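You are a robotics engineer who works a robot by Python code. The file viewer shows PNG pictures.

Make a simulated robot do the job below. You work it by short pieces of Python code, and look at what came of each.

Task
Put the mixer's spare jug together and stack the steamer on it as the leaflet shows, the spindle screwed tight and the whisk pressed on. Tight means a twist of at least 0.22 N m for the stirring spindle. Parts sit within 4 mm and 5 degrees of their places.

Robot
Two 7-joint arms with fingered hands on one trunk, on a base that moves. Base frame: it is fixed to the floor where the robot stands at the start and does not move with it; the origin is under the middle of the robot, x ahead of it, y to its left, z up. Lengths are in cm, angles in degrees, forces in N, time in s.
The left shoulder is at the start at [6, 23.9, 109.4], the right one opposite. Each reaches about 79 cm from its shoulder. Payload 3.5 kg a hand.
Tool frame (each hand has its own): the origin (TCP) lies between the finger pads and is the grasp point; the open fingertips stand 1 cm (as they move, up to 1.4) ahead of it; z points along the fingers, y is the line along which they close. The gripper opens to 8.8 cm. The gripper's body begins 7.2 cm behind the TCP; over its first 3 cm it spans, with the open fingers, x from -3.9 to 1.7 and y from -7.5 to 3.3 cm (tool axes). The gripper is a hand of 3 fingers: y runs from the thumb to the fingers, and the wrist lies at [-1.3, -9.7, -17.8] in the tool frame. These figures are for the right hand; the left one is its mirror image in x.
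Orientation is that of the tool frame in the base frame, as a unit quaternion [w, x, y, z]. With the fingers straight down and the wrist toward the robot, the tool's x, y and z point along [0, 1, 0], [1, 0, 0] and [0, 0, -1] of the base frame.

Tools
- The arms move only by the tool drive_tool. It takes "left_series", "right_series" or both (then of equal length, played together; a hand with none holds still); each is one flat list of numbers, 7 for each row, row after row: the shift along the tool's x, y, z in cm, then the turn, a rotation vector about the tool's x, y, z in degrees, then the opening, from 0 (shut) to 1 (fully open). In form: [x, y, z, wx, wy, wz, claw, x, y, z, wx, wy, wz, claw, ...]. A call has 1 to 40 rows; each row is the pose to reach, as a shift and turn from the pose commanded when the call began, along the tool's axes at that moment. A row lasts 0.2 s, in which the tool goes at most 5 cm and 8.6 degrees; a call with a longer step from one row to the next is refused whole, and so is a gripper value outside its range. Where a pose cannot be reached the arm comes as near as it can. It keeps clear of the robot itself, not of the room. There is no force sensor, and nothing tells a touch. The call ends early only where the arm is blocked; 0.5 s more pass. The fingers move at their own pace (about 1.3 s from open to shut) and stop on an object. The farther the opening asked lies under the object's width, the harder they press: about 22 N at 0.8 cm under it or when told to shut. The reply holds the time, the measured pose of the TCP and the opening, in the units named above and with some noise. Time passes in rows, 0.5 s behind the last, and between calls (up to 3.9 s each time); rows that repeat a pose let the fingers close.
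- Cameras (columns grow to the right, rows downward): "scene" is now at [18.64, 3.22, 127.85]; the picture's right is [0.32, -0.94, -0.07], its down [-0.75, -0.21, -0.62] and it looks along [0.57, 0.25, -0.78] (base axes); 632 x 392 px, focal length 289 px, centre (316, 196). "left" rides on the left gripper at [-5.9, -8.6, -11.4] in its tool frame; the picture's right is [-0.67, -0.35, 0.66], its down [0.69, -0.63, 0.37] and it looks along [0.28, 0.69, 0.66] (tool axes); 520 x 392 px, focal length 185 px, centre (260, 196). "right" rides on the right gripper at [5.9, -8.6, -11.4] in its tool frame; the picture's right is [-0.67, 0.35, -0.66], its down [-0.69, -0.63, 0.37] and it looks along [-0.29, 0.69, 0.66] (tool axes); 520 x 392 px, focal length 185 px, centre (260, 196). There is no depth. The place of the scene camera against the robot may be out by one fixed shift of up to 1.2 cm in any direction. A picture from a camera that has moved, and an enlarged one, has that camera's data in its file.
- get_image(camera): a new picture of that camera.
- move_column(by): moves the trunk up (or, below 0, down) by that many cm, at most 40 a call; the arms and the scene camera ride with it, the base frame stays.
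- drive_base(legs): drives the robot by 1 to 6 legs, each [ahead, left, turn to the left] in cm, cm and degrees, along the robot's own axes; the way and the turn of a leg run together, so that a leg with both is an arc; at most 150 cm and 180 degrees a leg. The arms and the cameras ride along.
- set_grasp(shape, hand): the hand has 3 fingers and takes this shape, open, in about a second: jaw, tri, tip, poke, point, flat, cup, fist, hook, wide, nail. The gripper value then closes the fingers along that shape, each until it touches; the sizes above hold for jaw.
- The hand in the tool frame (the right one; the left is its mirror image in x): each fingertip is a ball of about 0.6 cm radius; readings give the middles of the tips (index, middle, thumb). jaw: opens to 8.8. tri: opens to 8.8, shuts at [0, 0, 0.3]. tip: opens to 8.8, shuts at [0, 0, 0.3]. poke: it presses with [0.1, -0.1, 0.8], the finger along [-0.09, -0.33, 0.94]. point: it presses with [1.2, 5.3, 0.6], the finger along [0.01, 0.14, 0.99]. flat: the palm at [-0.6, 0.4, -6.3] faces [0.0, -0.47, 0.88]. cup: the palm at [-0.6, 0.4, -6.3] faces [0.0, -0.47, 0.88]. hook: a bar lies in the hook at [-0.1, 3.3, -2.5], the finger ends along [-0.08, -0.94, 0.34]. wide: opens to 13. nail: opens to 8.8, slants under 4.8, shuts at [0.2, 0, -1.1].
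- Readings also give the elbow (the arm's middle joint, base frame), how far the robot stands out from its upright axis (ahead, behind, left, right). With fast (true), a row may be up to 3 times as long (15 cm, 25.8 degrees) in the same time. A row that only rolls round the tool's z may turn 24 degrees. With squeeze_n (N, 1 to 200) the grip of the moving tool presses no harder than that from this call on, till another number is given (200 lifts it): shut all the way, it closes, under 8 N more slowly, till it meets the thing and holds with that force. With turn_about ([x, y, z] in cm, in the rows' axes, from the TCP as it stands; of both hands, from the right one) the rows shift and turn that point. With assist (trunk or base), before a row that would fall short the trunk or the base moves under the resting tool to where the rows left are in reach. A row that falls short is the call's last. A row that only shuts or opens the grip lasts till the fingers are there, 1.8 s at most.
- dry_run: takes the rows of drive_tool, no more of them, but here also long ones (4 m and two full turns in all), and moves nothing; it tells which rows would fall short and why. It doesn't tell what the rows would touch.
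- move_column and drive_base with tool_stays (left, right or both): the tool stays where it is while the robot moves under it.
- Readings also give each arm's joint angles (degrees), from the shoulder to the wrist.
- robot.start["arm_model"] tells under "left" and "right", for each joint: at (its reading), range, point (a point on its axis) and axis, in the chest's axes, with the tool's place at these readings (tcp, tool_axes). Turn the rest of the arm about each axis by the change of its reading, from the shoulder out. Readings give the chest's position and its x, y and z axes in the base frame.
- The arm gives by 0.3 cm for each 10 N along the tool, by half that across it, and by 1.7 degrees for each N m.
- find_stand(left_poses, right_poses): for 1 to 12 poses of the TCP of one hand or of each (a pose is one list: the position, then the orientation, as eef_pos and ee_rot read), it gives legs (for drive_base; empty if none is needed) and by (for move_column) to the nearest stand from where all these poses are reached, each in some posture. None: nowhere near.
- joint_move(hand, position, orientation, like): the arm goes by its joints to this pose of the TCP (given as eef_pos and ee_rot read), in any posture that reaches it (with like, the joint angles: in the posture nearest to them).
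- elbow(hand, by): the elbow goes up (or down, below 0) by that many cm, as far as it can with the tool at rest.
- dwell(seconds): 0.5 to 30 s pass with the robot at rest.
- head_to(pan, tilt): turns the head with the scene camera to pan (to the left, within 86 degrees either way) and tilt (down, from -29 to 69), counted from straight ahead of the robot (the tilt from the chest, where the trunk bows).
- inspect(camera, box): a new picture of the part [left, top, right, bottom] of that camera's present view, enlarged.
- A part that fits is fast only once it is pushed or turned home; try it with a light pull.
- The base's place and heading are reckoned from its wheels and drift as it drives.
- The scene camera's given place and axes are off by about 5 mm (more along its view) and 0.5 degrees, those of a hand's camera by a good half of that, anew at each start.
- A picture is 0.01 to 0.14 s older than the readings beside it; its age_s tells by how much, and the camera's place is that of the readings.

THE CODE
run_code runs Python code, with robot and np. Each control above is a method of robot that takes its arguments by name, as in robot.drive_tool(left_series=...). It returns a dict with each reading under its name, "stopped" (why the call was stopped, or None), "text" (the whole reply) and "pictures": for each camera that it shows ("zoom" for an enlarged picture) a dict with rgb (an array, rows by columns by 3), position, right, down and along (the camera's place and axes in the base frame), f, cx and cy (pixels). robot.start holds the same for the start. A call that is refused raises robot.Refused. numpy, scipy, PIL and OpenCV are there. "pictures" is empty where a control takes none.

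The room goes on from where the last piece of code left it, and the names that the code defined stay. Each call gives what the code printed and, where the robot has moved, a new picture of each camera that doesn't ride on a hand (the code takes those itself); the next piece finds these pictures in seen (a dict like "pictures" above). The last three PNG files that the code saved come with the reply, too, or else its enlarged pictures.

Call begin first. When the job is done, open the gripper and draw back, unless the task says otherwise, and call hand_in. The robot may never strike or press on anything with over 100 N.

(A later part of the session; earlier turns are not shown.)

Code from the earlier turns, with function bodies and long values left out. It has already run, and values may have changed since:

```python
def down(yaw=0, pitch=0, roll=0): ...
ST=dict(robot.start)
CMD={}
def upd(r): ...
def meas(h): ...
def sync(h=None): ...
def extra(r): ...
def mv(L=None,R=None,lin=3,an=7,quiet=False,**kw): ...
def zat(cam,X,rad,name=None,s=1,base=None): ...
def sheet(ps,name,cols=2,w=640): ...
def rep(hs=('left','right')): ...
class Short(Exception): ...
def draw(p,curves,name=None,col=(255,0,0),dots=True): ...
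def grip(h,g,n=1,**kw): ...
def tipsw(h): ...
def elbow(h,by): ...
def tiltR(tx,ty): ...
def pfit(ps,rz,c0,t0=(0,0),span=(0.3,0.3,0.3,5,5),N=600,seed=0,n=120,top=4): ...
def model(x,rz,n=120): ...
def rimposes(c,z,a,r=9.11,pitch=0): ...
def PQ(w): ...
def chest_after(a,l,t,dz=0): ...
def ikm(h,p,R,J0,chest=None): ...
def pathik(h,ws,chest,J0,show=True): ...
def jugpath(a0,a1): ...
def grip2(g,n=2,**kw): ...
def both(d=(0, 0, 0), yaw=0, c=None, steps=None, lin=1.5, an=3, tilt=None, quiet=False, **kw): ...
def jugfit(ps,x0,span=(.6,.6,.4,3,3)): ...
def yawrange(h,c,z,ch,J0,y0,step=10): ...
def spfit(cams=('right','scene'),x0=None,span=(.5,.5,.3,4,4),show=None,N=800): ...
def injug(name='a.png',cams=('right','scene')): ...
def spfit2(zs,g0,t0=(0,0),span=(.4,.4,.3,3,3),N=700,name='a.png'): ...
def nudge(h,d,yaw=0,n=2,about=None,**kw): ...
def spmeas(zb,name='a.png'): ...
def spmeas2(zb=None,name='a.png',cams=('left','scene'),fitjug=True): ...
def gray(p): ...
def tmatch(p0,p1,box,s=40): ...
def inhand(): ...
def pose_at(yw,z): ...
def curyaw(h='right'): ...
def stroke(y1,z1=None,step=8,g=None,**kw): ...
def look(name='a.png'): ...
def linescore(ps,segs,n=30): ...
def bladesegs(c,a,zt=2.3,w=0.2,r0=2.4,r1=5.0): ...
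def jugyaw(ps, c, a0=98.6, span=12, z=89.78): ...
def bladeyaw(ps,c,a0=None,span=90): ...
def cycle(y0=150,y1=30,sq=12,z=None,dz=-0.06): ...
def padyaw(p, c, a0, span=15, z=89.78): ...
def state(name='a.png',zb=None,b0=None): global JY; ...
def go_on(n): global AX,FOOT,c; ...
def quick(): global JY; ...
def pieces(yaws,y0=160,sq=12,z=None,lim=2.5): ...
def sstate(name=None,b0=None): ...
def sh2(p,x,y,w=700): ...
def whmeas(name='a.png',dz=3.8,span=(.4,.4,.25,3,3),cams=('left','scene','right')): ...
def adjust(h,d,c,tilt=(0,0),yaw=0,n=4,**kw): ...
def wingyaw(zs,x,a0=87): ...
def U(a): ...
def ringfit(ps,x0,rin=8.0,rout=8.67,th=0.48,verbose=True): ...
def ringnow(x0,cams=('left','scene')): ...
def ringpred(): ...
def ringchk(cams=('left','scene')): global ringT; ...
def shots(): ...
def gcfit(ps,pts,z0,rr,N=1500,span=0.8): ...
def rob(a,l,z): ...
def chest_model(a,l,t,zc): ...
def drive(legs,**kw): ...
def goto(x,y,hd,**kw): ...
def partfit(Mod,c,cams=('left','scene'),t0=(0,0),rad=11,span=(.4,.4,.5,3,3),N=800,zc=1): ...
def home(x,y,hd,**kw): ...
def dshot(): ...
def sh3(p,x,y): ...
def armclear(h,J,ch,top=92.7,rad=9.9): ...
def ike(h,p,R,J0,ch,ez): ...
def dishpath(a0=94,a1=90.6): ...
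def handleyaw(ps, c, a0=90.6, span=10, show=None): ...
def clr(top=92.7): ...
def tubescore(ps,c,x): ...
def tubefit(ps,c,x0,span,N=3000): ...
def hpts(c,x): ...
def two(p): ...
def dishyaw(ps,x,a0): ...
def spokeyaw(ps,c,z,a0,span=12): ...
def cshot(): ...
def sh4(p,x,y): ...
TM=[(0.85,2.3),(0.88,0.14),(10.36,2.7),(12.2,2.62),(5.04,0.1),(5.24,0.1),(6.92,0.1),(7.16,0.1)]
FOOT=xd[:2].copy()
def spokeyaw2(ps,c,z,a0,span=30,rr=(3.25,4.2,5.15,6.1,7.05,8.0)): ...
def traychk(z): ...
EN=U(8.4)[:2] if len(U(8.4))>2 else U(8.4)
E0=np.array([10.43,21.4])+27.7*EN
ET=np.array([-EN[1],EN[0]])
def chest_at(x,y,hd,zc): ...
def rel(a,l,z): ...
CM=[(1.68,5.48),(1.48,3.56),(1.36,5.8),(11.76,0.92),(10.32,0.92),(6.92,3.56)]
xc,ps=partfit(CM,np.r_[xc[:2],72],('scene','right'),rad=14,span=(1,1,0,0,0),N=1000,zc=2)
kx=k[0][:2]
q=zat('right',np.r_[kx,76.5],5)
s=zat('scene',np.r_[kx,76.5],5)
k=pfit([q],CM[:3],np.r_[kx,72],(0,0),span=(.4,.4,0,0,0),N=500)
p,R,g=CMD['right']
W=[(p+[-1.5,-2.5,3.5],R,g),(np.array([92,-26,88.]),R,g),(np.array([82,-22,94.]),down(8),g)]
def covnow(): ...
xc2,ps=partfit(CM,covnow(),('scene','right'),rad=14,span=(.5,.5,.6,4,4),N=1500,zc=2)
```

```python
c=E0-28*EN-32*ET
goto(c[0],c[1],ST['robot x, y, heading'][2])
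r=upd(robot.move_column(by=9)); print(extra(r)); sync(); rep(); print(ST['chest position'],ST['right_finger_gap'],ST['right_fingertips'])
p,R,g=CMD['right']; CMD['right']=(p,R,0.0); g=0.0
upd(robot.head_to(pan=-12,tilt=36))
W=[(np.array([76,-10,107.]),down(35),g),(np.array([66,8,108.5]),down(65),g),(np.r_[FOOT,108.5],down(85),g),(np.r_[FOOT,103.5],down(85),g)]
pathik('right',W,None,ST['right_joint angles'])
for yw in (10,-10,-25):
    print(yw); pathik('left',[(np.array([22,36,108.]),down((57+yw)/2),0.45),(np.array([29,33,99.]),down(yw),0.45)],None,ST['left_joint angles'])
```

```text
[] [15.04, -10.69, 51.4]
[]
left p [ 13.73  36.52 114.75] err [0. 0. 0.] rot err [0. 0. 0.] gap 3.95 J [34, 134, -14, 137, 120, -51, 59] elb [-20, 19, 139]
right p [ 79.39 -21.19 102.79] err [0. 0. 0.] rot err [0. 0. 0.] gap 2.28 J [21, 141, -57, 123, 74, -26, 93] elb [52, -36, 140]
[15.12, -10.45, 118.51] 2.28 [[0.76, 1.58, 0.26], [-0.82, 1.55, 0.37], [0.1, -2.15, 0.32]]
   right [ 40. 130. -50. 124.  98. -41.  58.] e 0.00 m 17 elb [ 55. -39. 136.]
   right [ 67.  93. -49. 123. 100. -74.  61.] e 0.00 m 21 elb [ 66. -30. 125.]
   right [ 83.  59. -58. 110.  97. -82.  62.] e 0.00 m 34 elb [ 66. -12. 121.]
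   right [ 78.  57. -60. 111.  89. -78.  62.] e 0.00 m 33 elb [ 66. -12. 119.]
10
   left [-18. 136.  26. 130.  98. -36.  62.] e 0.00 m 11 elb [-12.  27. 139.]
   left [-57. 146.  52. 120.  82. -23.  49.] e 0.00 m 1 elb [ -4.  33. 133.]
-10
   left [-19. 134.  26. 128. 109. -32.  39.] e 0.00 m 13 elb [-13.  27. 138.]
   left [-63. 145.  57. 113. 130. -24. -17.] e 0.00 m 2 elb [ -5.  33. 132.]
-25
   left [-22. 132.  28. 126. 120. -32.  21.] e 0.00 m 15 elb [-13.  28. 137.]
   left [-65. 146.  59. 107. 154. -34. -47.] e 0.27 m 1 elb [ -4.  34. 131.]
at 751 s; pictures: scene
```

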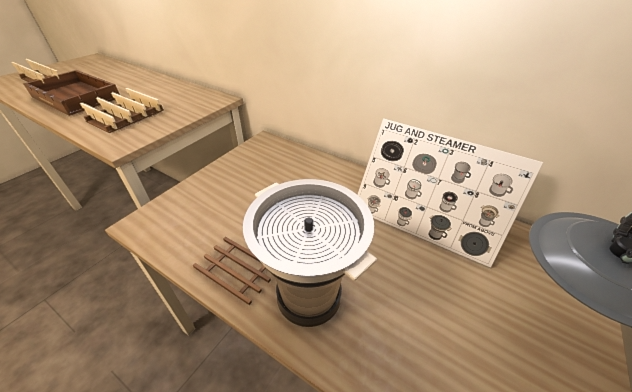

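```python
W=[(np.array([21,37,109.]),down(30),0.45),(np.array([27,36,103.]),down(3),0.45)]
pathik('left',W,None,ST['left_joint angles'])
mv(L=W,lin=3)
xt,ps=partfit(TM,np.r_[FOOT,96.93],('left','scene'),rad=14,span=(1,1,0,0,0),N=1200)
TREF={}
for q,cn in zip(ps,('left','scene')):
    t=pfit([q],TM,xt[:3],(0,0),span=(.6,.6,0,0,0),N=500); TREF[cn]=t[0][:2]; print(cn,t)
print(TM)
sheet([draw(p,model(xt,TM)) for p in ps],'a.png',w=760)
```

```text
left [-15. 133.  23. 128. 108. -36.  48.] e 0.00 m 14 elb [-14.  27. 138.]
   left [-51. 140.  50. 115. 124. -27.   2.] e 0.00 m 7 elb [ -8.  32. 134.]
left p [ 26.92  35.97 103.02] err [-0.08 -0.03  0.02] rot err [-0.32 -0.01 -0.  ] gap 3.95 J [-48, 140, 47, 116, 126, -26, 0] elb [-8, 32, 135]
fit [54.27 23.17 96.93  0.    0.  ] 0.43
left (array([54.06, 23.14, 96.93,  0.  ,  0.  ]), np.float64(0.3960857807712833))
scene (array([54.29, 23.18, 96.93,  0.  ,  0.  ]), np.float64(0.5561293697473937))
[(0.85, 2.3), (0.88, 0.14), (10.36, 2.7), (12.2, 2.62), (5.04, 0.1), (5.24, 0.1), (6.92, 0.1), (7.16, 0.1)]
at 753 s; pictures: scene, a.png
```

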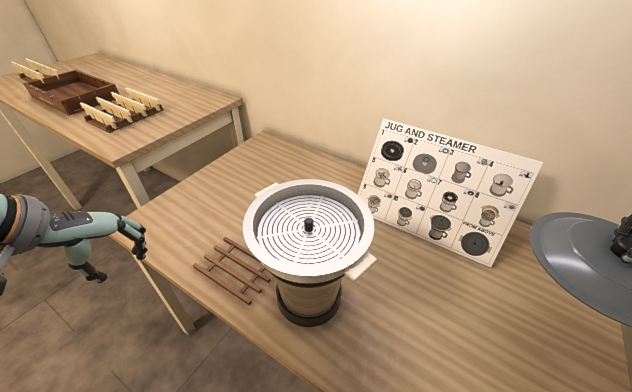

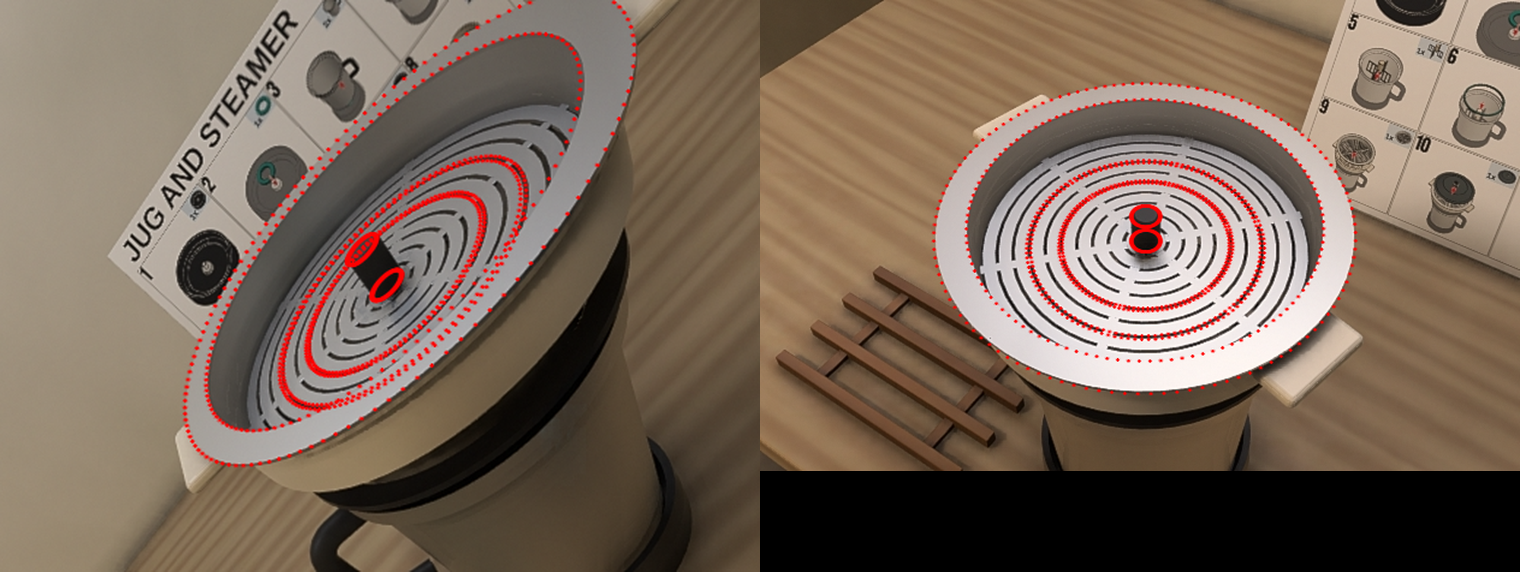

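```python
TC=xt[:2].copy(); g=0.0
W=[(np.array([77,-14,108.]),down(30),g),(np.array([67,6,108.5]),down(62),g),(np.r_[TC,108.5],down(80),g),(np.r_[TC,107],down(80),g)]
mv(R=W,lin=2.2,an=5)
print(ST['right_finger_gap'],ST['right_fingertips'])
xv,ps=partfit(CM,covnow(),('left','scene','right'),rad=14,span=(.5,.5,.5,3,3),N=1500,zc=0)
sheet([draw(p,model(xv,CM)) for p in ps],'a.png',w=760)
```

```text
right p [ 54.08  23.1  107.42] err [-0.19 -0.07  0.42] rot err [ 0.15  0.45 -0.1 ] gap 2.19 J [72, 52, -44, 112, 94, -97, 70] elb [66, -11, 116]
2.19 [[0.76, 1.58, 0.26], [-0.82, 1.55, 0.37], [0.0, -2.09, 0.26]]
fit [ 54.55  23.12 102.65   0.48   0.17] 0.17
at 760 s; pictures: scene, a.png
```

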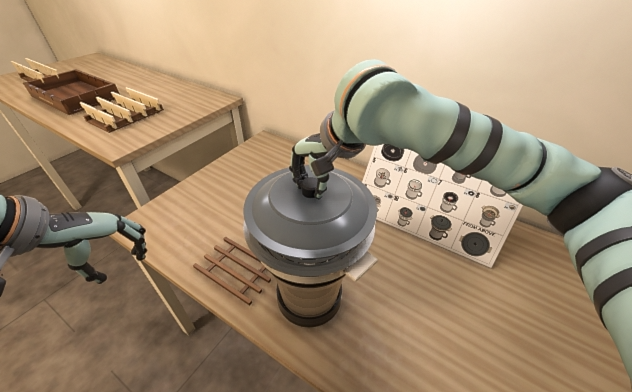

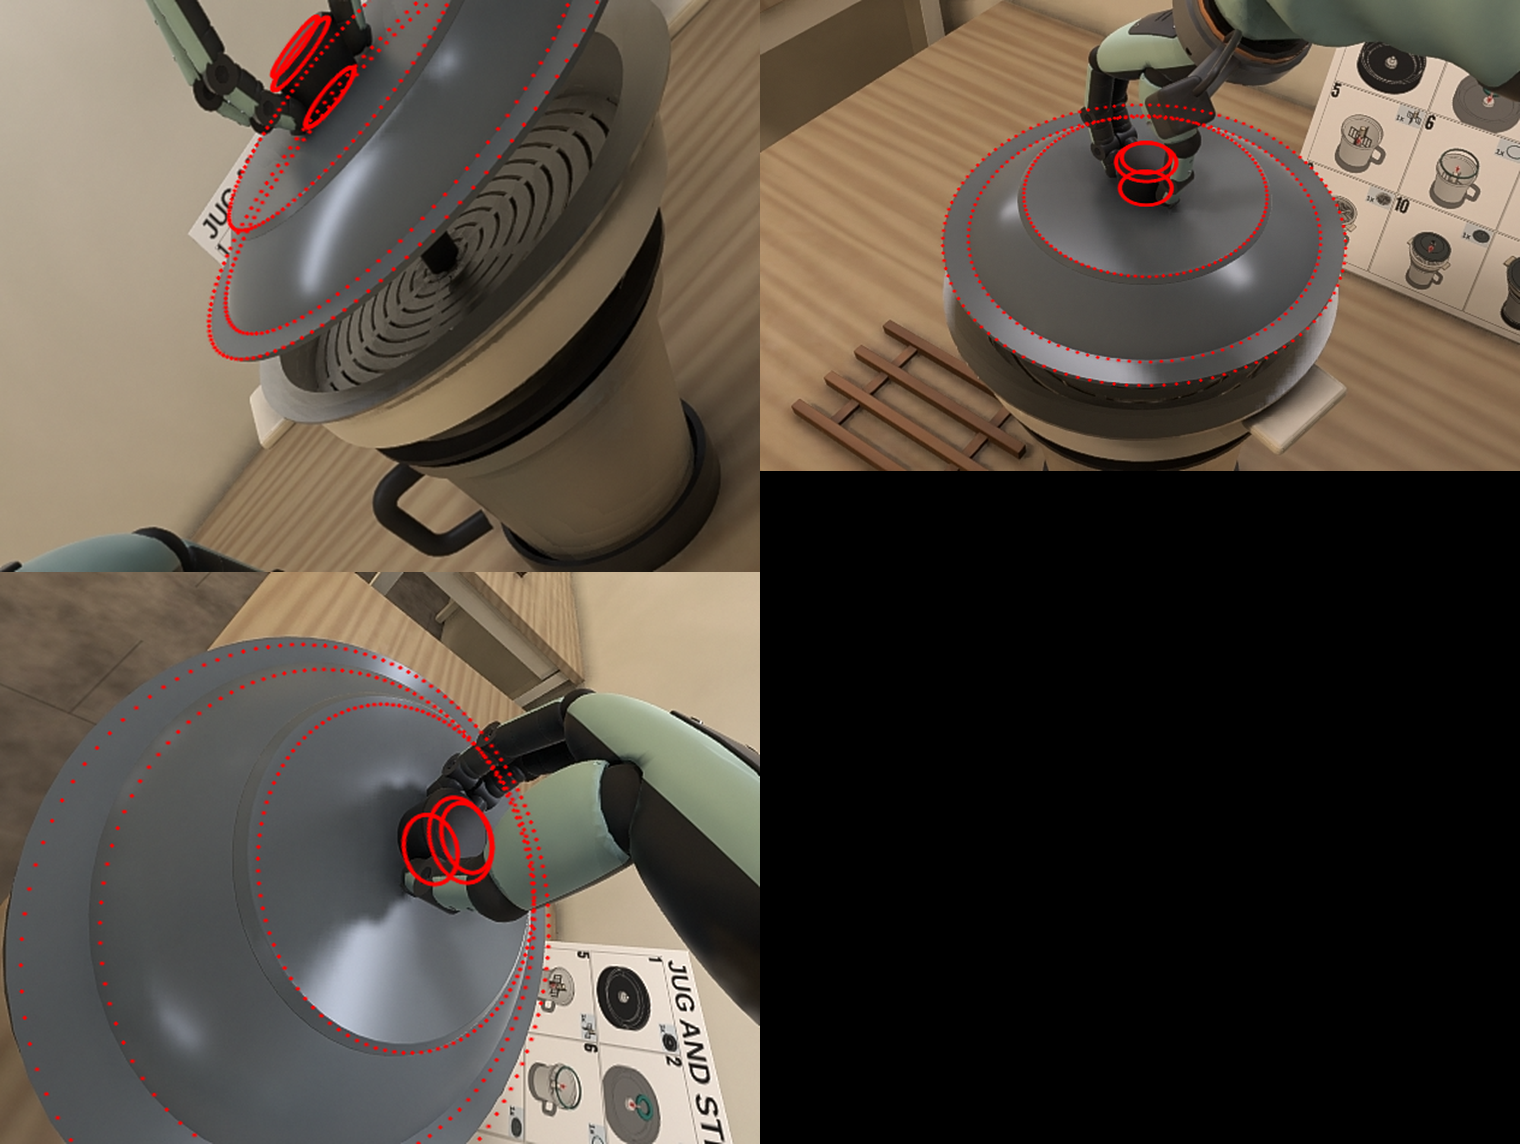

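```python
nudge('right',[-0.1,0,-1.9],n=4)
upd(robot.dwell(seconds=1)); rep(['right'])
CM2=[(1.68,5.48),(1.36,5.8),(11.76,0.92),(10.32,0.92),(6.92,3.56)]
def covchk(z=None):
    c=covnow()
    if z: c[2]=z
    xv,ps=partfit(CM2,c,('left','scene'),rad=15,span=(.5,.5,.5,2,2),N=1500,zc=0)
    for q,cn in zip(ps,('left','scene')):
        a=pfit([q],CM2,xv[:3],xv[3:],span=(.3,.3,0,0,0),N=300); b=pfit([q],[(12.2,2.62)],np.r_[TREF[cn],96.93],(0,0),span=(.2,.2,0,0,0),N=200)
        print(cn,'cover',a[0][:2],round(a[1],2),'tray now',b[0][:2],round(b[1],2),'ref',TREF[cn],'need',TREF[cn]-a[0][:2])
    q=zat('right',c,14); a=pfit([q],CM2,xv[:3],xv[3:],span=(.5,.5,.5,2,2),N=800); print('right',a)
    return xv,ps
xv,ps=covchk()
sheet([draw(p,model(xv,CM2)+model(np.r_[TREF[cn],96.93,0,0],[(12.2,2.62)])) for p,cn in zip(ps,('left','scene'))],'a.png',cols=1,w=1100)
```

```text
right p [ 54.01  23.29 105.45] err [-0.16  0.12  0.35] rot err [ 0.14  0.33 -0.1 ] gap 2.2 J [70, 52, -45, 112, 90, -96, 70] elb [65, -12, 114]
right p [ 54.01  23.27 105.46] err [-0.16  0.1   0.36] rot err [ 0.14  0.33 -0.1 ] gap 2.2 J [70, 52, -45, 112, 90, -96, 70] elb [65, -12, 114]
fit [ 54.51  23.2  100.76   0.21   0.32] 0.22
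left cover [54.46 22.98] 0.26 tray now [54.19 23.06] 0.2 ref [54.06 23.14] need [-0.41  0.16]
scene cover [54.53 23.23] 0.25 tray now [54.43 23.3 ] 0.28 ref [54.29 23.18] need [-0.24 -0.06]
right (array([ 53.99,  23.21, 100.83,   0.26,   0.27]), np.float64(0.2187677401442597))
at 762 s; pictures: scene, a.png
```

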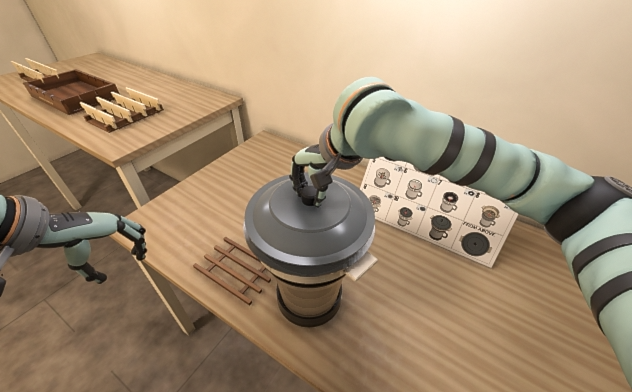

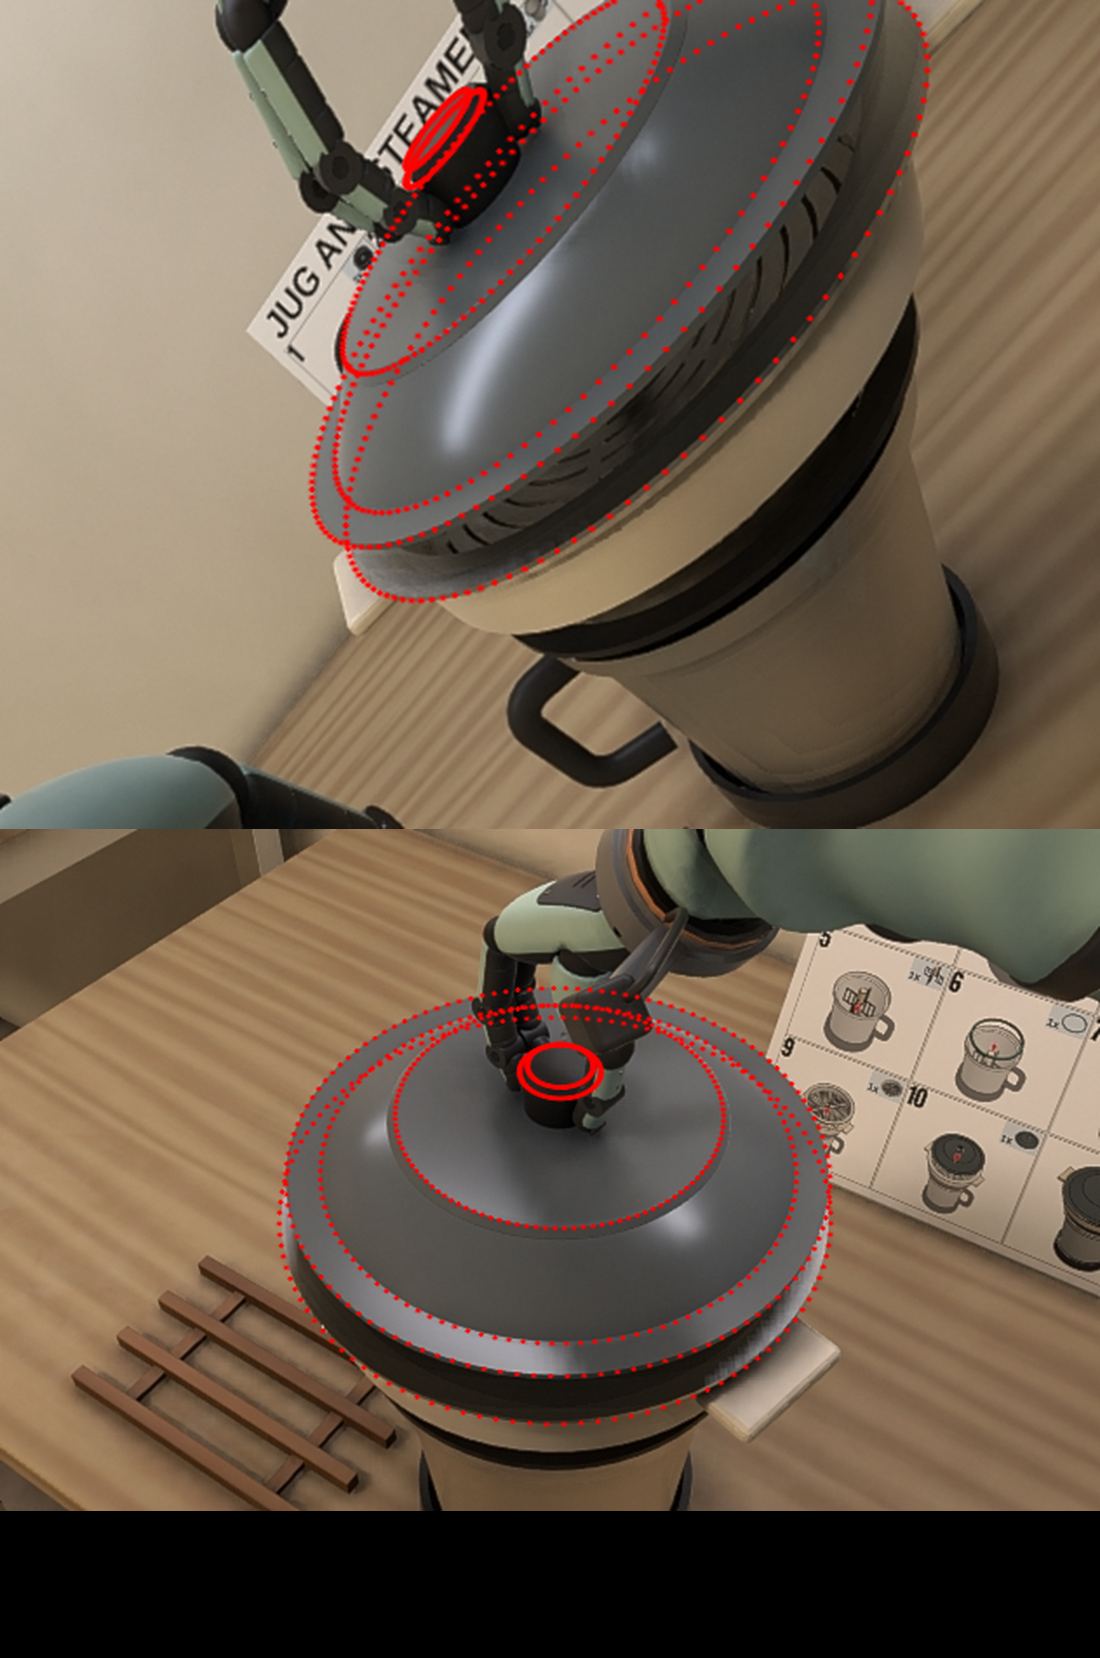

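```python
nudge('right',[-0.25,0.02,-0.7],n=3)
xv,ps=covchk()
sheet([draw(p,model(xv,CM2[:1]+CM2[2:3])+model(np.r_[TREF[cn],96.93,0,0],[(12.2,2.62)],60)) for p,cn in zip(ps,('left','scene'))],'a.png',cols=1,w=1100)
```

```text
right p [ 53.84  23.31 104.74] err [-0.08  0.12  0.34] rot err [ 0.15  0.45 -0.1 ] gap 2.2 J [69, 51, -45, 112, 89, -95, 70] elb [66, -11, 114]
fit [ 54.19  23.28 100.15   0.34   0.1 ] 0.22
left cover [54.13 23.15] 0.28 tray now [54.2  23.07] 0.29 ref [54.06 23.14] need [-0.08 -0.01]
scene cover [54.25 23.37] 0.24 tray now [54.43 23.27] 0.31 ref [54.29 23.18] need [ 0.04 -0.19]
right (array([ 53.91,  23.33, 100.11,   0.32,   0.13]), np.float64(0.22258732472015122))
at 763 s; pictures: scene, a.png
```

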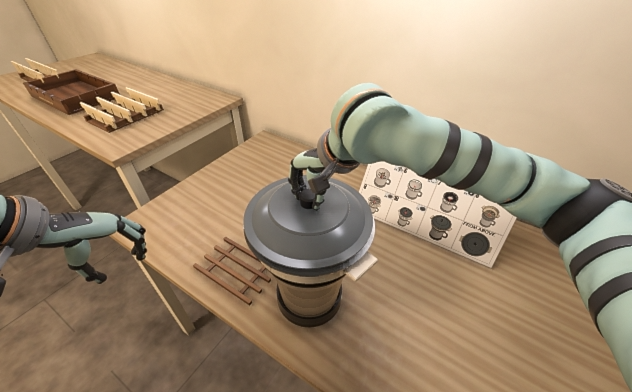

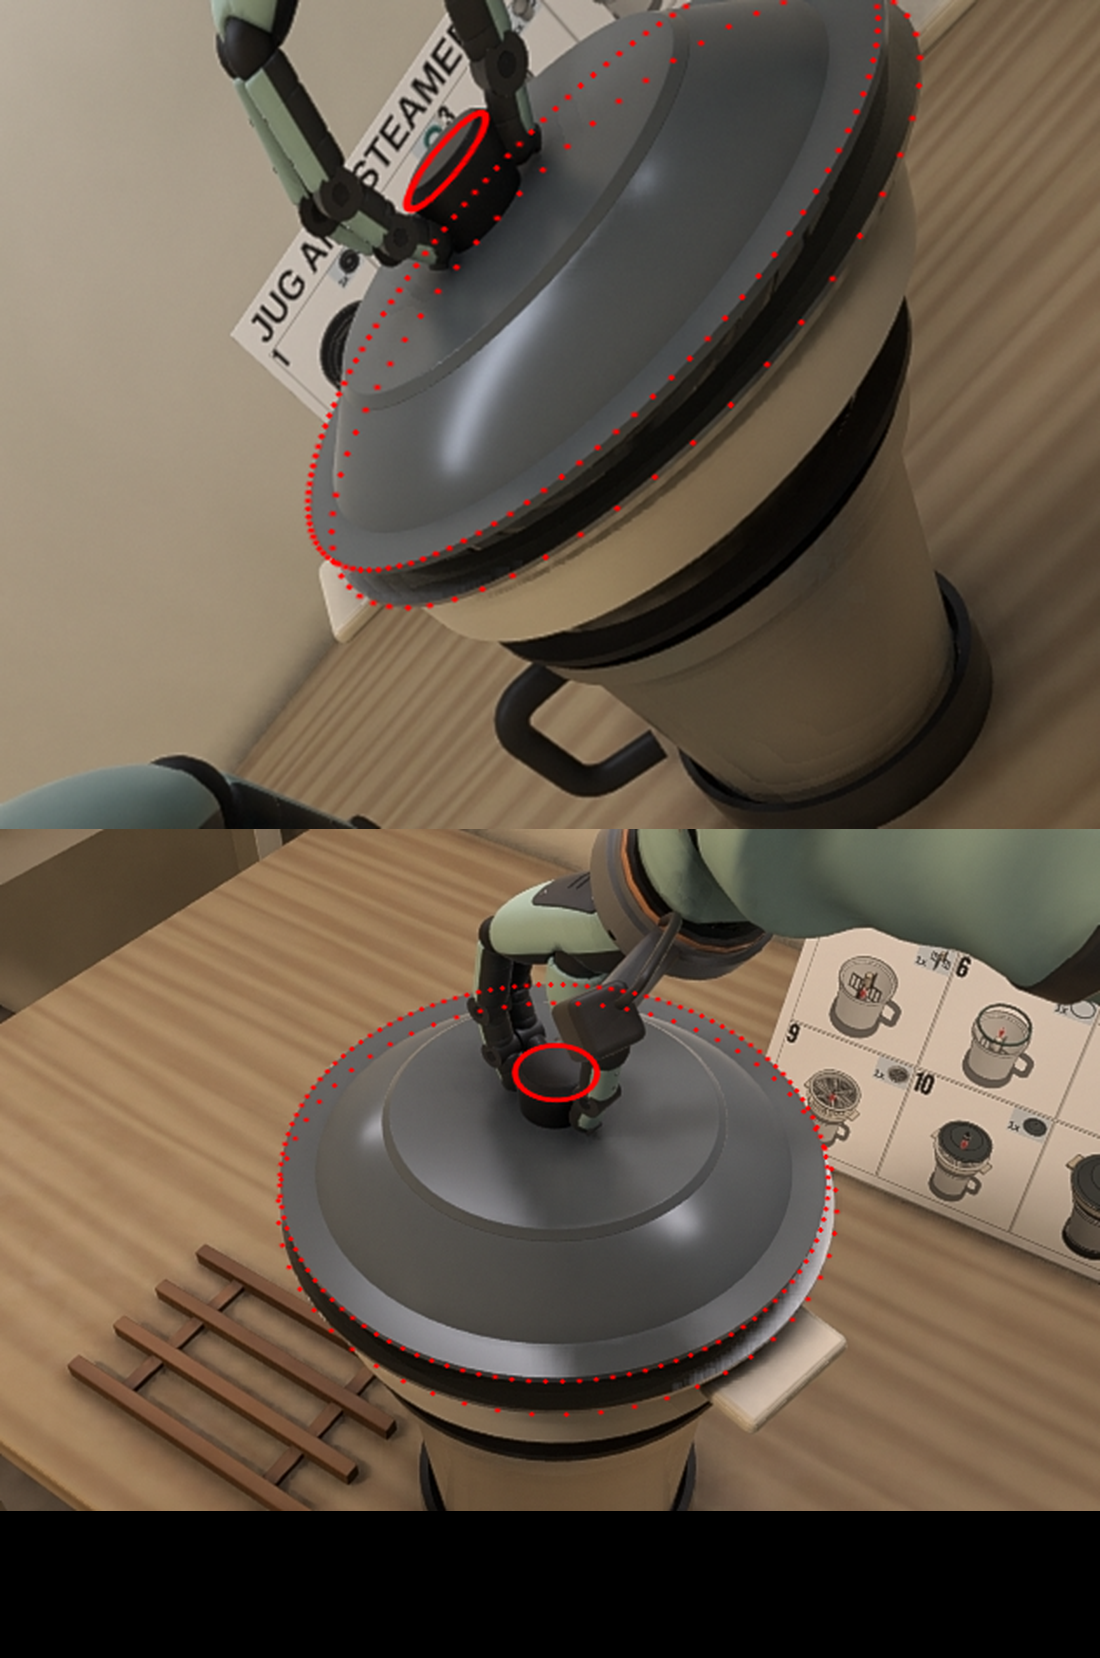

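```python
nudge('right',[0.02,-0.1,-0.8],n=5); print(ST['right_finger_gap'],ST['right_fingertips'])
xv,ps=covchk()
sheet([draw(p,model(xv,CM2[:1]+CM2[2:3],60)) for p,cn in zip(ps,('left','scene'))],'a.png',cols=1,w=1100)
```

```text
right p [ 53.87  23.18 103.81] err [-0.07  0.09  0.21] rot err [ 0.14  0.33 -0.1 ] gap 2.2 J [67, 50, -44, 113, 88, -96, 70] elb [66, -11, 113]
2.2 [[0.76, 1.58, 0.26], [-0.82, 1.55, 0.37], [0.0, -2.09, 0.26]]
fit [54.28 23.23 99.17  0.    0.26] 0.23
left cover [54.18 23.01] 0.28 tray now [54.23 23.08] 0.27 ref [54.06 23.14] need [-0.13  0.13]
scene cover [54.29 23.26] 0.27 tray now [54.42 23.27] 0.41 ref [54.29 23.18] need [ 0.   -0.08]
right (array([53.85, 23.25, 99.27,  0.21,  0.39]), np.float64(0.22347338691726956))
at 764 s; pictures: scene, a.png
```

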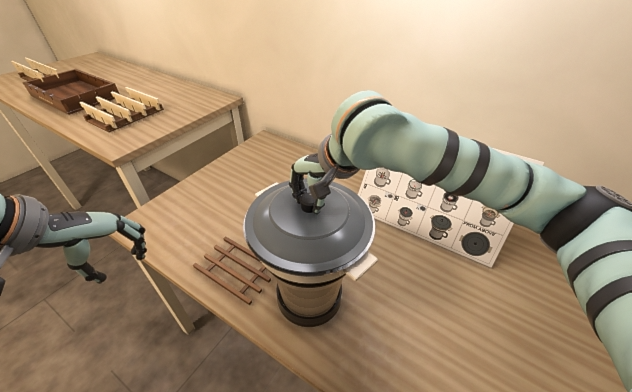

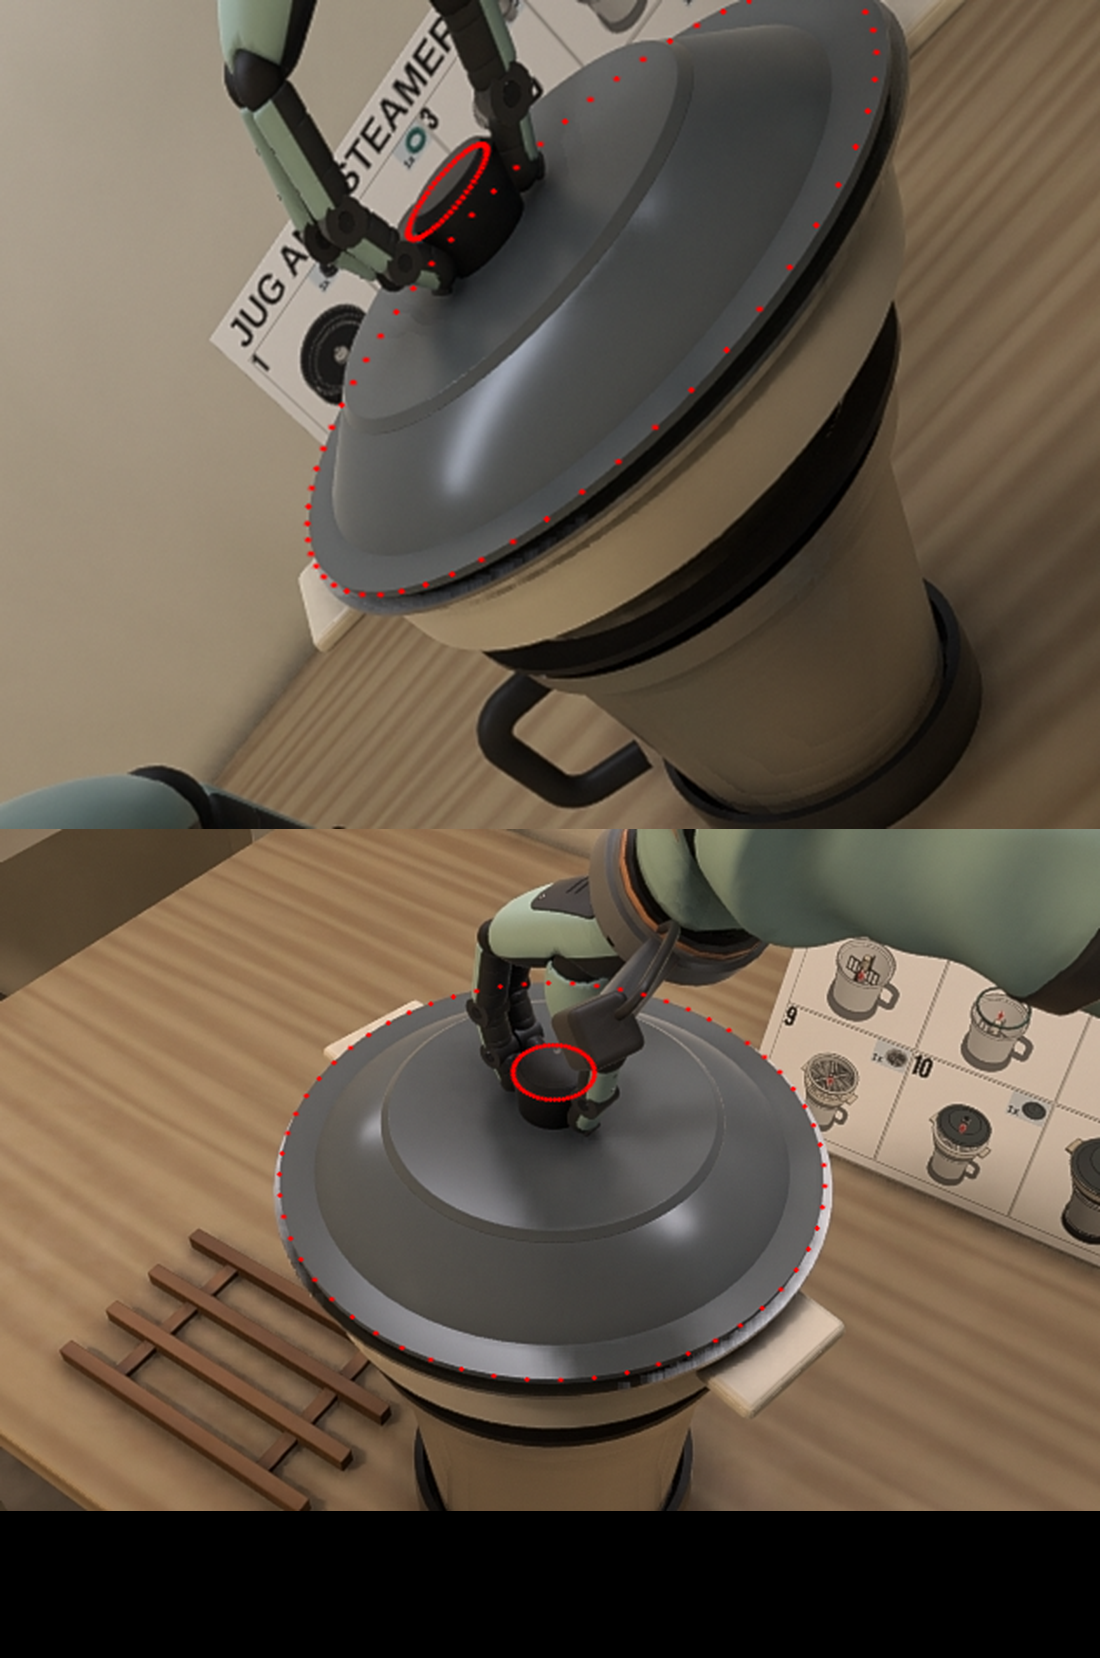

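```python
nudge('right',[0.02,0,-0.45],n=3); print(ST['right_finger_gap'],ST['right_fingertips'])
xv,ps=covchk()
sheet(ps,'a.png',cols=1,w=1100)
```

```text
right p [ 53.91  23.17 103.65] err [-0.05  0.08  0.5 ] rot err [ 0.15  0.45 -0.1 ] gap 2.22 J [67, 50, -45, 113, 87, -95, 70] elb [66, -12, 113]
2.22 [[0.76, 1.58, 0.26], [-0.82, 1.55, 0.37], [0.0, -2.09, 0.26]]
fit [54.28 23.13 98.88 -0.2   0.05] 0.23
left cover [54.17 22.93] 0.28 tray now [54.19 23.07] 0.23 ref [54.06 23.14] need [-0.12  0.21]
scene cover [54.31 23.17] 0.27 tray now [54.4  23.28] 0.36 ref [54.29 23.18] need [-0.01  0.01]
right (array([53.78, 23.25, 99.  ,  0.14, -0.19]), np.float64(0.2180307671222142))
at 765 s; pictures: scene, a.png
```

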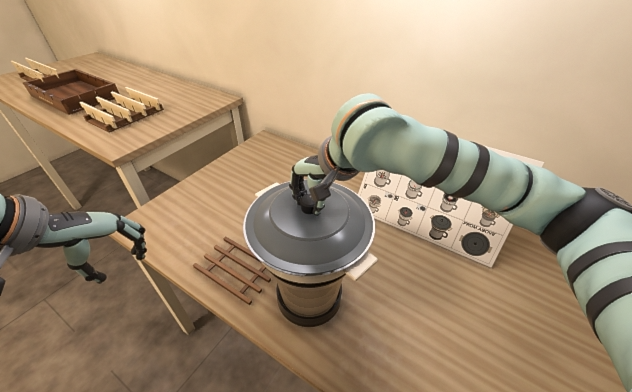

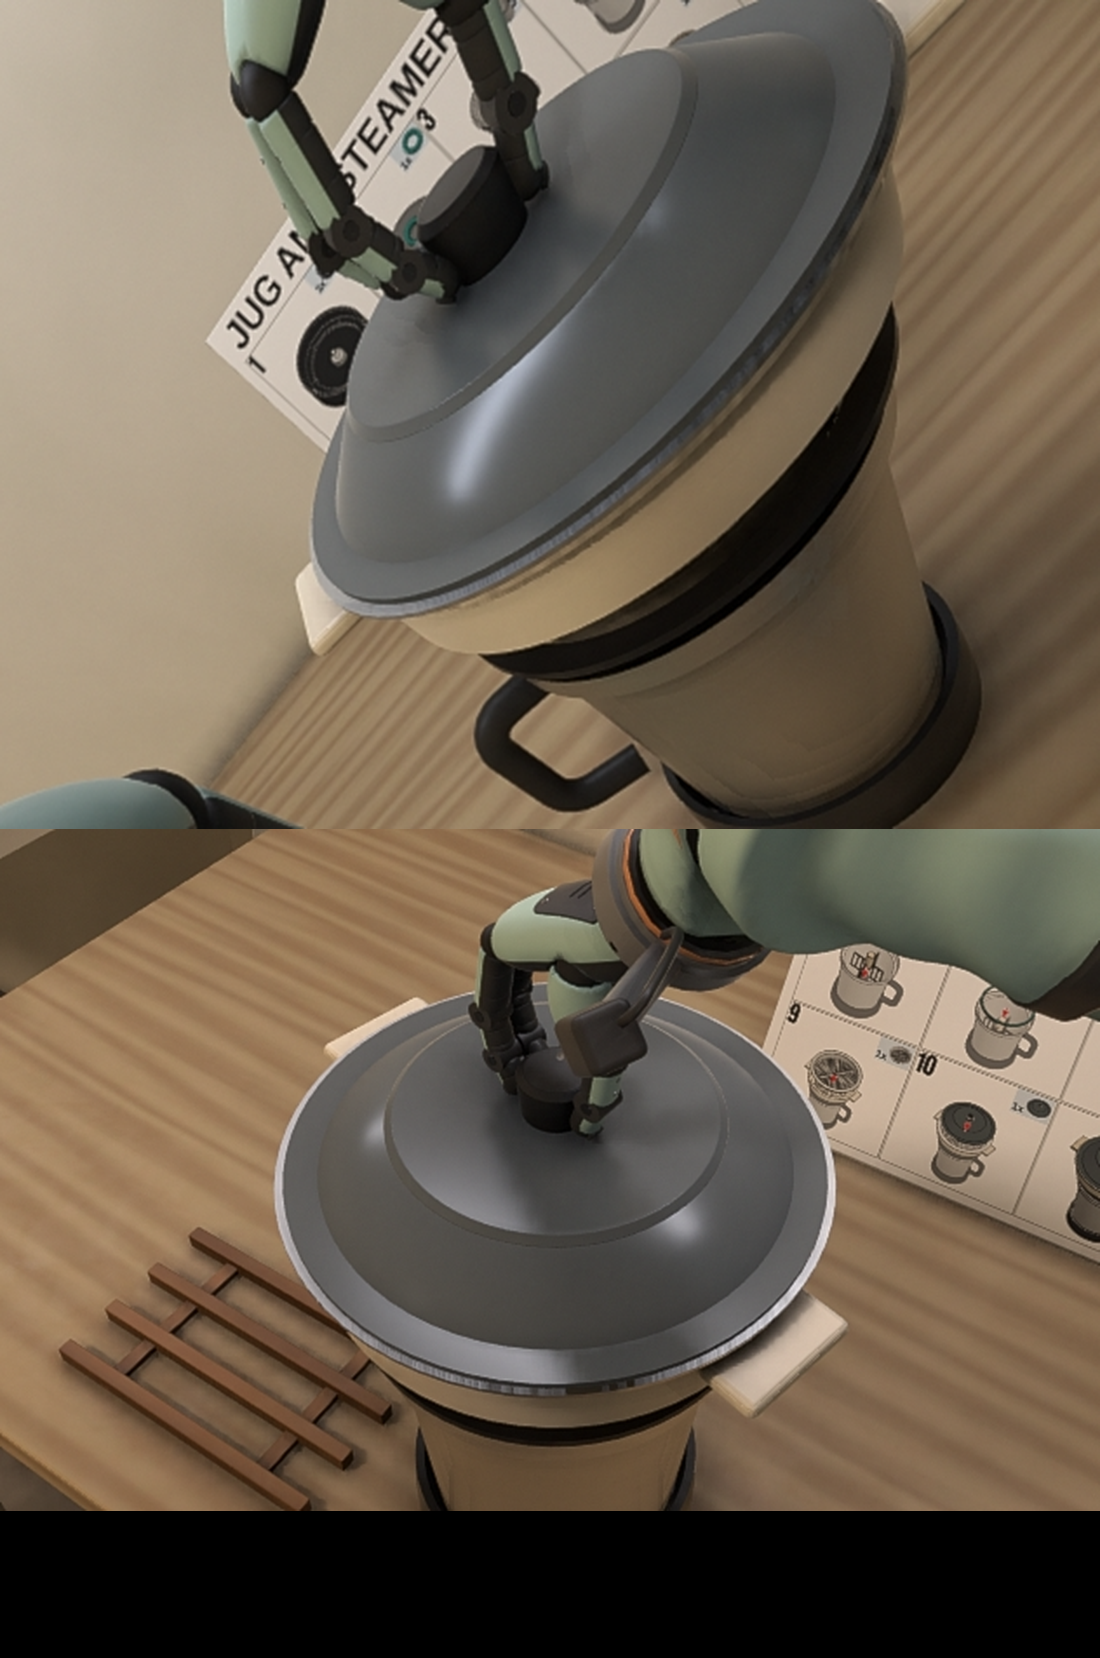

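```python
nudge('right',[0,0,0.12],n=1)
grip('right',0.65,3)
p,R,g=CMD['right']
mv(R=[(p+[0,0,4],R,0.65),(p+[0,-2,9],R,0.65)],lin=2)
a=zat('right',np.r_[TC,100],15)
mv(R=[(np.array([62,2,112.]),down(85),0.65)],lin=3)
xv,ps=partfit(CM2,np.r_[TC,98.9],('left','scene','right'),rad=15,span=(.4,.4,.4,2,2),N=1200,zc=0)
for q,cn in zip(ps,('left','scene','right')):
    aa=pfit([q],CM2,xv[:3],(0,0),span=(.4,.4,0,0,0),N=300); b=pfit([q],[(12.2,2.62)],np.r_[aa[0][:2],96.93],(0,0),span=(.25,.25,0,0,0),N=200); print(cn,aa,b)
sheet(ps+[a],'a.png',w=760)
```

```text
right p [ 53.93  23.15 103.67] err [-0.03  0.06  0.4 ] rot err [ 0.04  0.46 -0.1 ] gap 2.19 J [67, 50, -45, 113, 88, -95, 69] elb [66, -12, 113]
right p [ 53.91  20.92 112.6 ] err [-0.05 -0.17  0.33] rot err [ 0.26  0.32 -0.1 ] gap 5.7 J [78, 57, -42, 114, 104, -102, 73] elb [67, -12, 120]
right p [ 62.07   2.   112.02] err [0.07 0.   0.02] rot err [0.35 0.21 0.07] gap 5.7 J [21, 95, 7, 128, 122, -79, 36] elb [63, -36, 122]
fit [53.92 23.05 99.05 -1.25 -0.98] 0.22
left (array([53.41, 23.15, 99.05,  0.  ,  0.  ]), np.float64(0.24756344404119485)) (array([54.02, 23.05, 96.93,  0.  ,  0.  ]), np.float64(0.21440635962795723))
scene (array([54.14, 23.06, 99.05,  0.  ,  0.  ]), np.float64(0.36605663711963626)) (array([54.41, 23.27, 96.93,  0.  ,  0.  ]), np.float64(0.40760376517715685))
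right (array([53.81, 23.25, 99.05,  0.  ,  0.  ]), np.float64(0.33853643751631723)) (array([53.92, 23.48, 96.93,  0.  ,  0.  ]), np.float64(0.394992261455637))
at 771 s; pictures: scene, a.png
```

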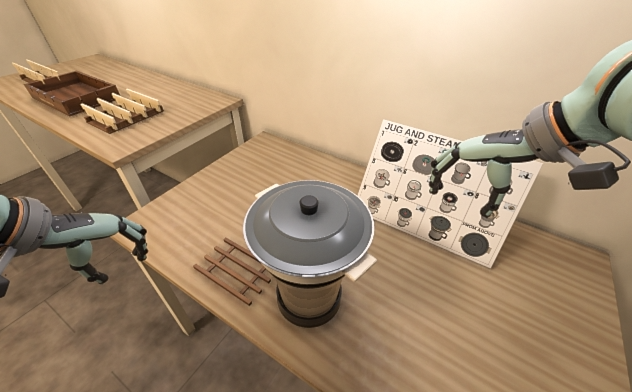

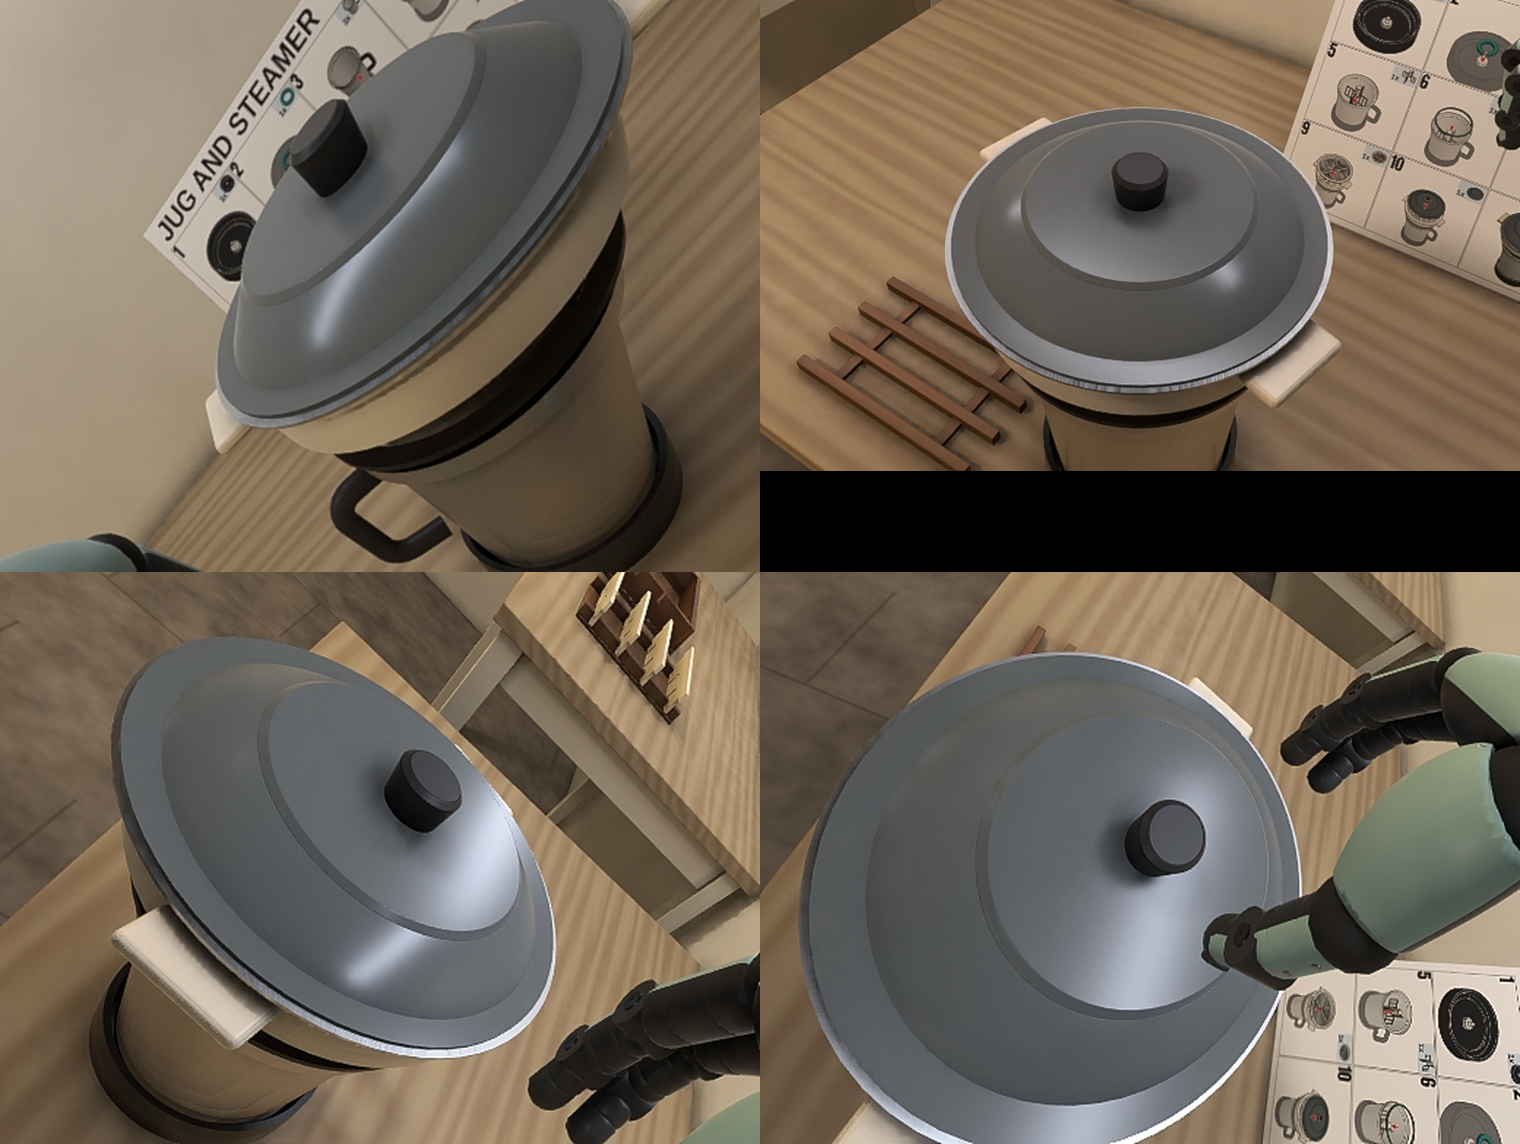

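```python
for q,cn in zip(ps,('left','scene','right')):
    aa=pfit([q],CM2,np.r_[TC,98.9],(0,0),span=(.5,.5,0,2,2),N=1200); b=pfit([q],[(12.2,2.62)],np.r_[aa[0][:2],96.93],(0,0),span=(.25,.25,0,0,0),N=200); print(cn,aa,b[0])
W=[(np.array([66,-4,104.]),down(85,-10),0.65),(np.array([66,-3,94.]),down(88,-25),0.65)]
pathik('right',W,None,ST['right_joint angles'])
try:
    mv(R=W,lin=3)
except Short as e: print(e)
a=zat('right',np.r_[TC,88],20); b=zat('left',np.r_[TC,88],20); c_=zat('scene',np.r_[TC,88],20)
sheet([a,b,c_],'a.png',w=760)
```

```text
left (array([53.91, 23.02, 98.9 ,  0.05,  0.2 ]), np.float64(0.2844139617803625)) [54.02 23.05 96.93  0.    0.  ]
scene (array([54.28, 23.17, 98.9 , -0.16,  0.16]), np.float64(0.4051310133683781)) [54.41 23.27 96.93  0.    0.  ]
right (array([53.77, 23.42, 98.9 ,  0.08,  0.15]), np.float64(0.36495668172605944)) [53.92 23.48 96.93  0.    0.  ]
   right [-10.  66.  32. 129. 111. -82.  15.] e 0.00 m 15 elb [ 57. -41. 108.]
   right [-13.  39.  26. 123. 104. -73. -17.] e 0.00 m 21 elb [ 48. -39.  96.]
right p [65.78 -3.08 94.1 ] err [-0.22 -0.08  0.1 ] rot err [-0.04  0.16 -0.31] gap 5.7 J [-12, 37, 28, 124, 104, -76, -16] elb [47, -39, 96]
at 773 s; pictures: scene, a.png
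```

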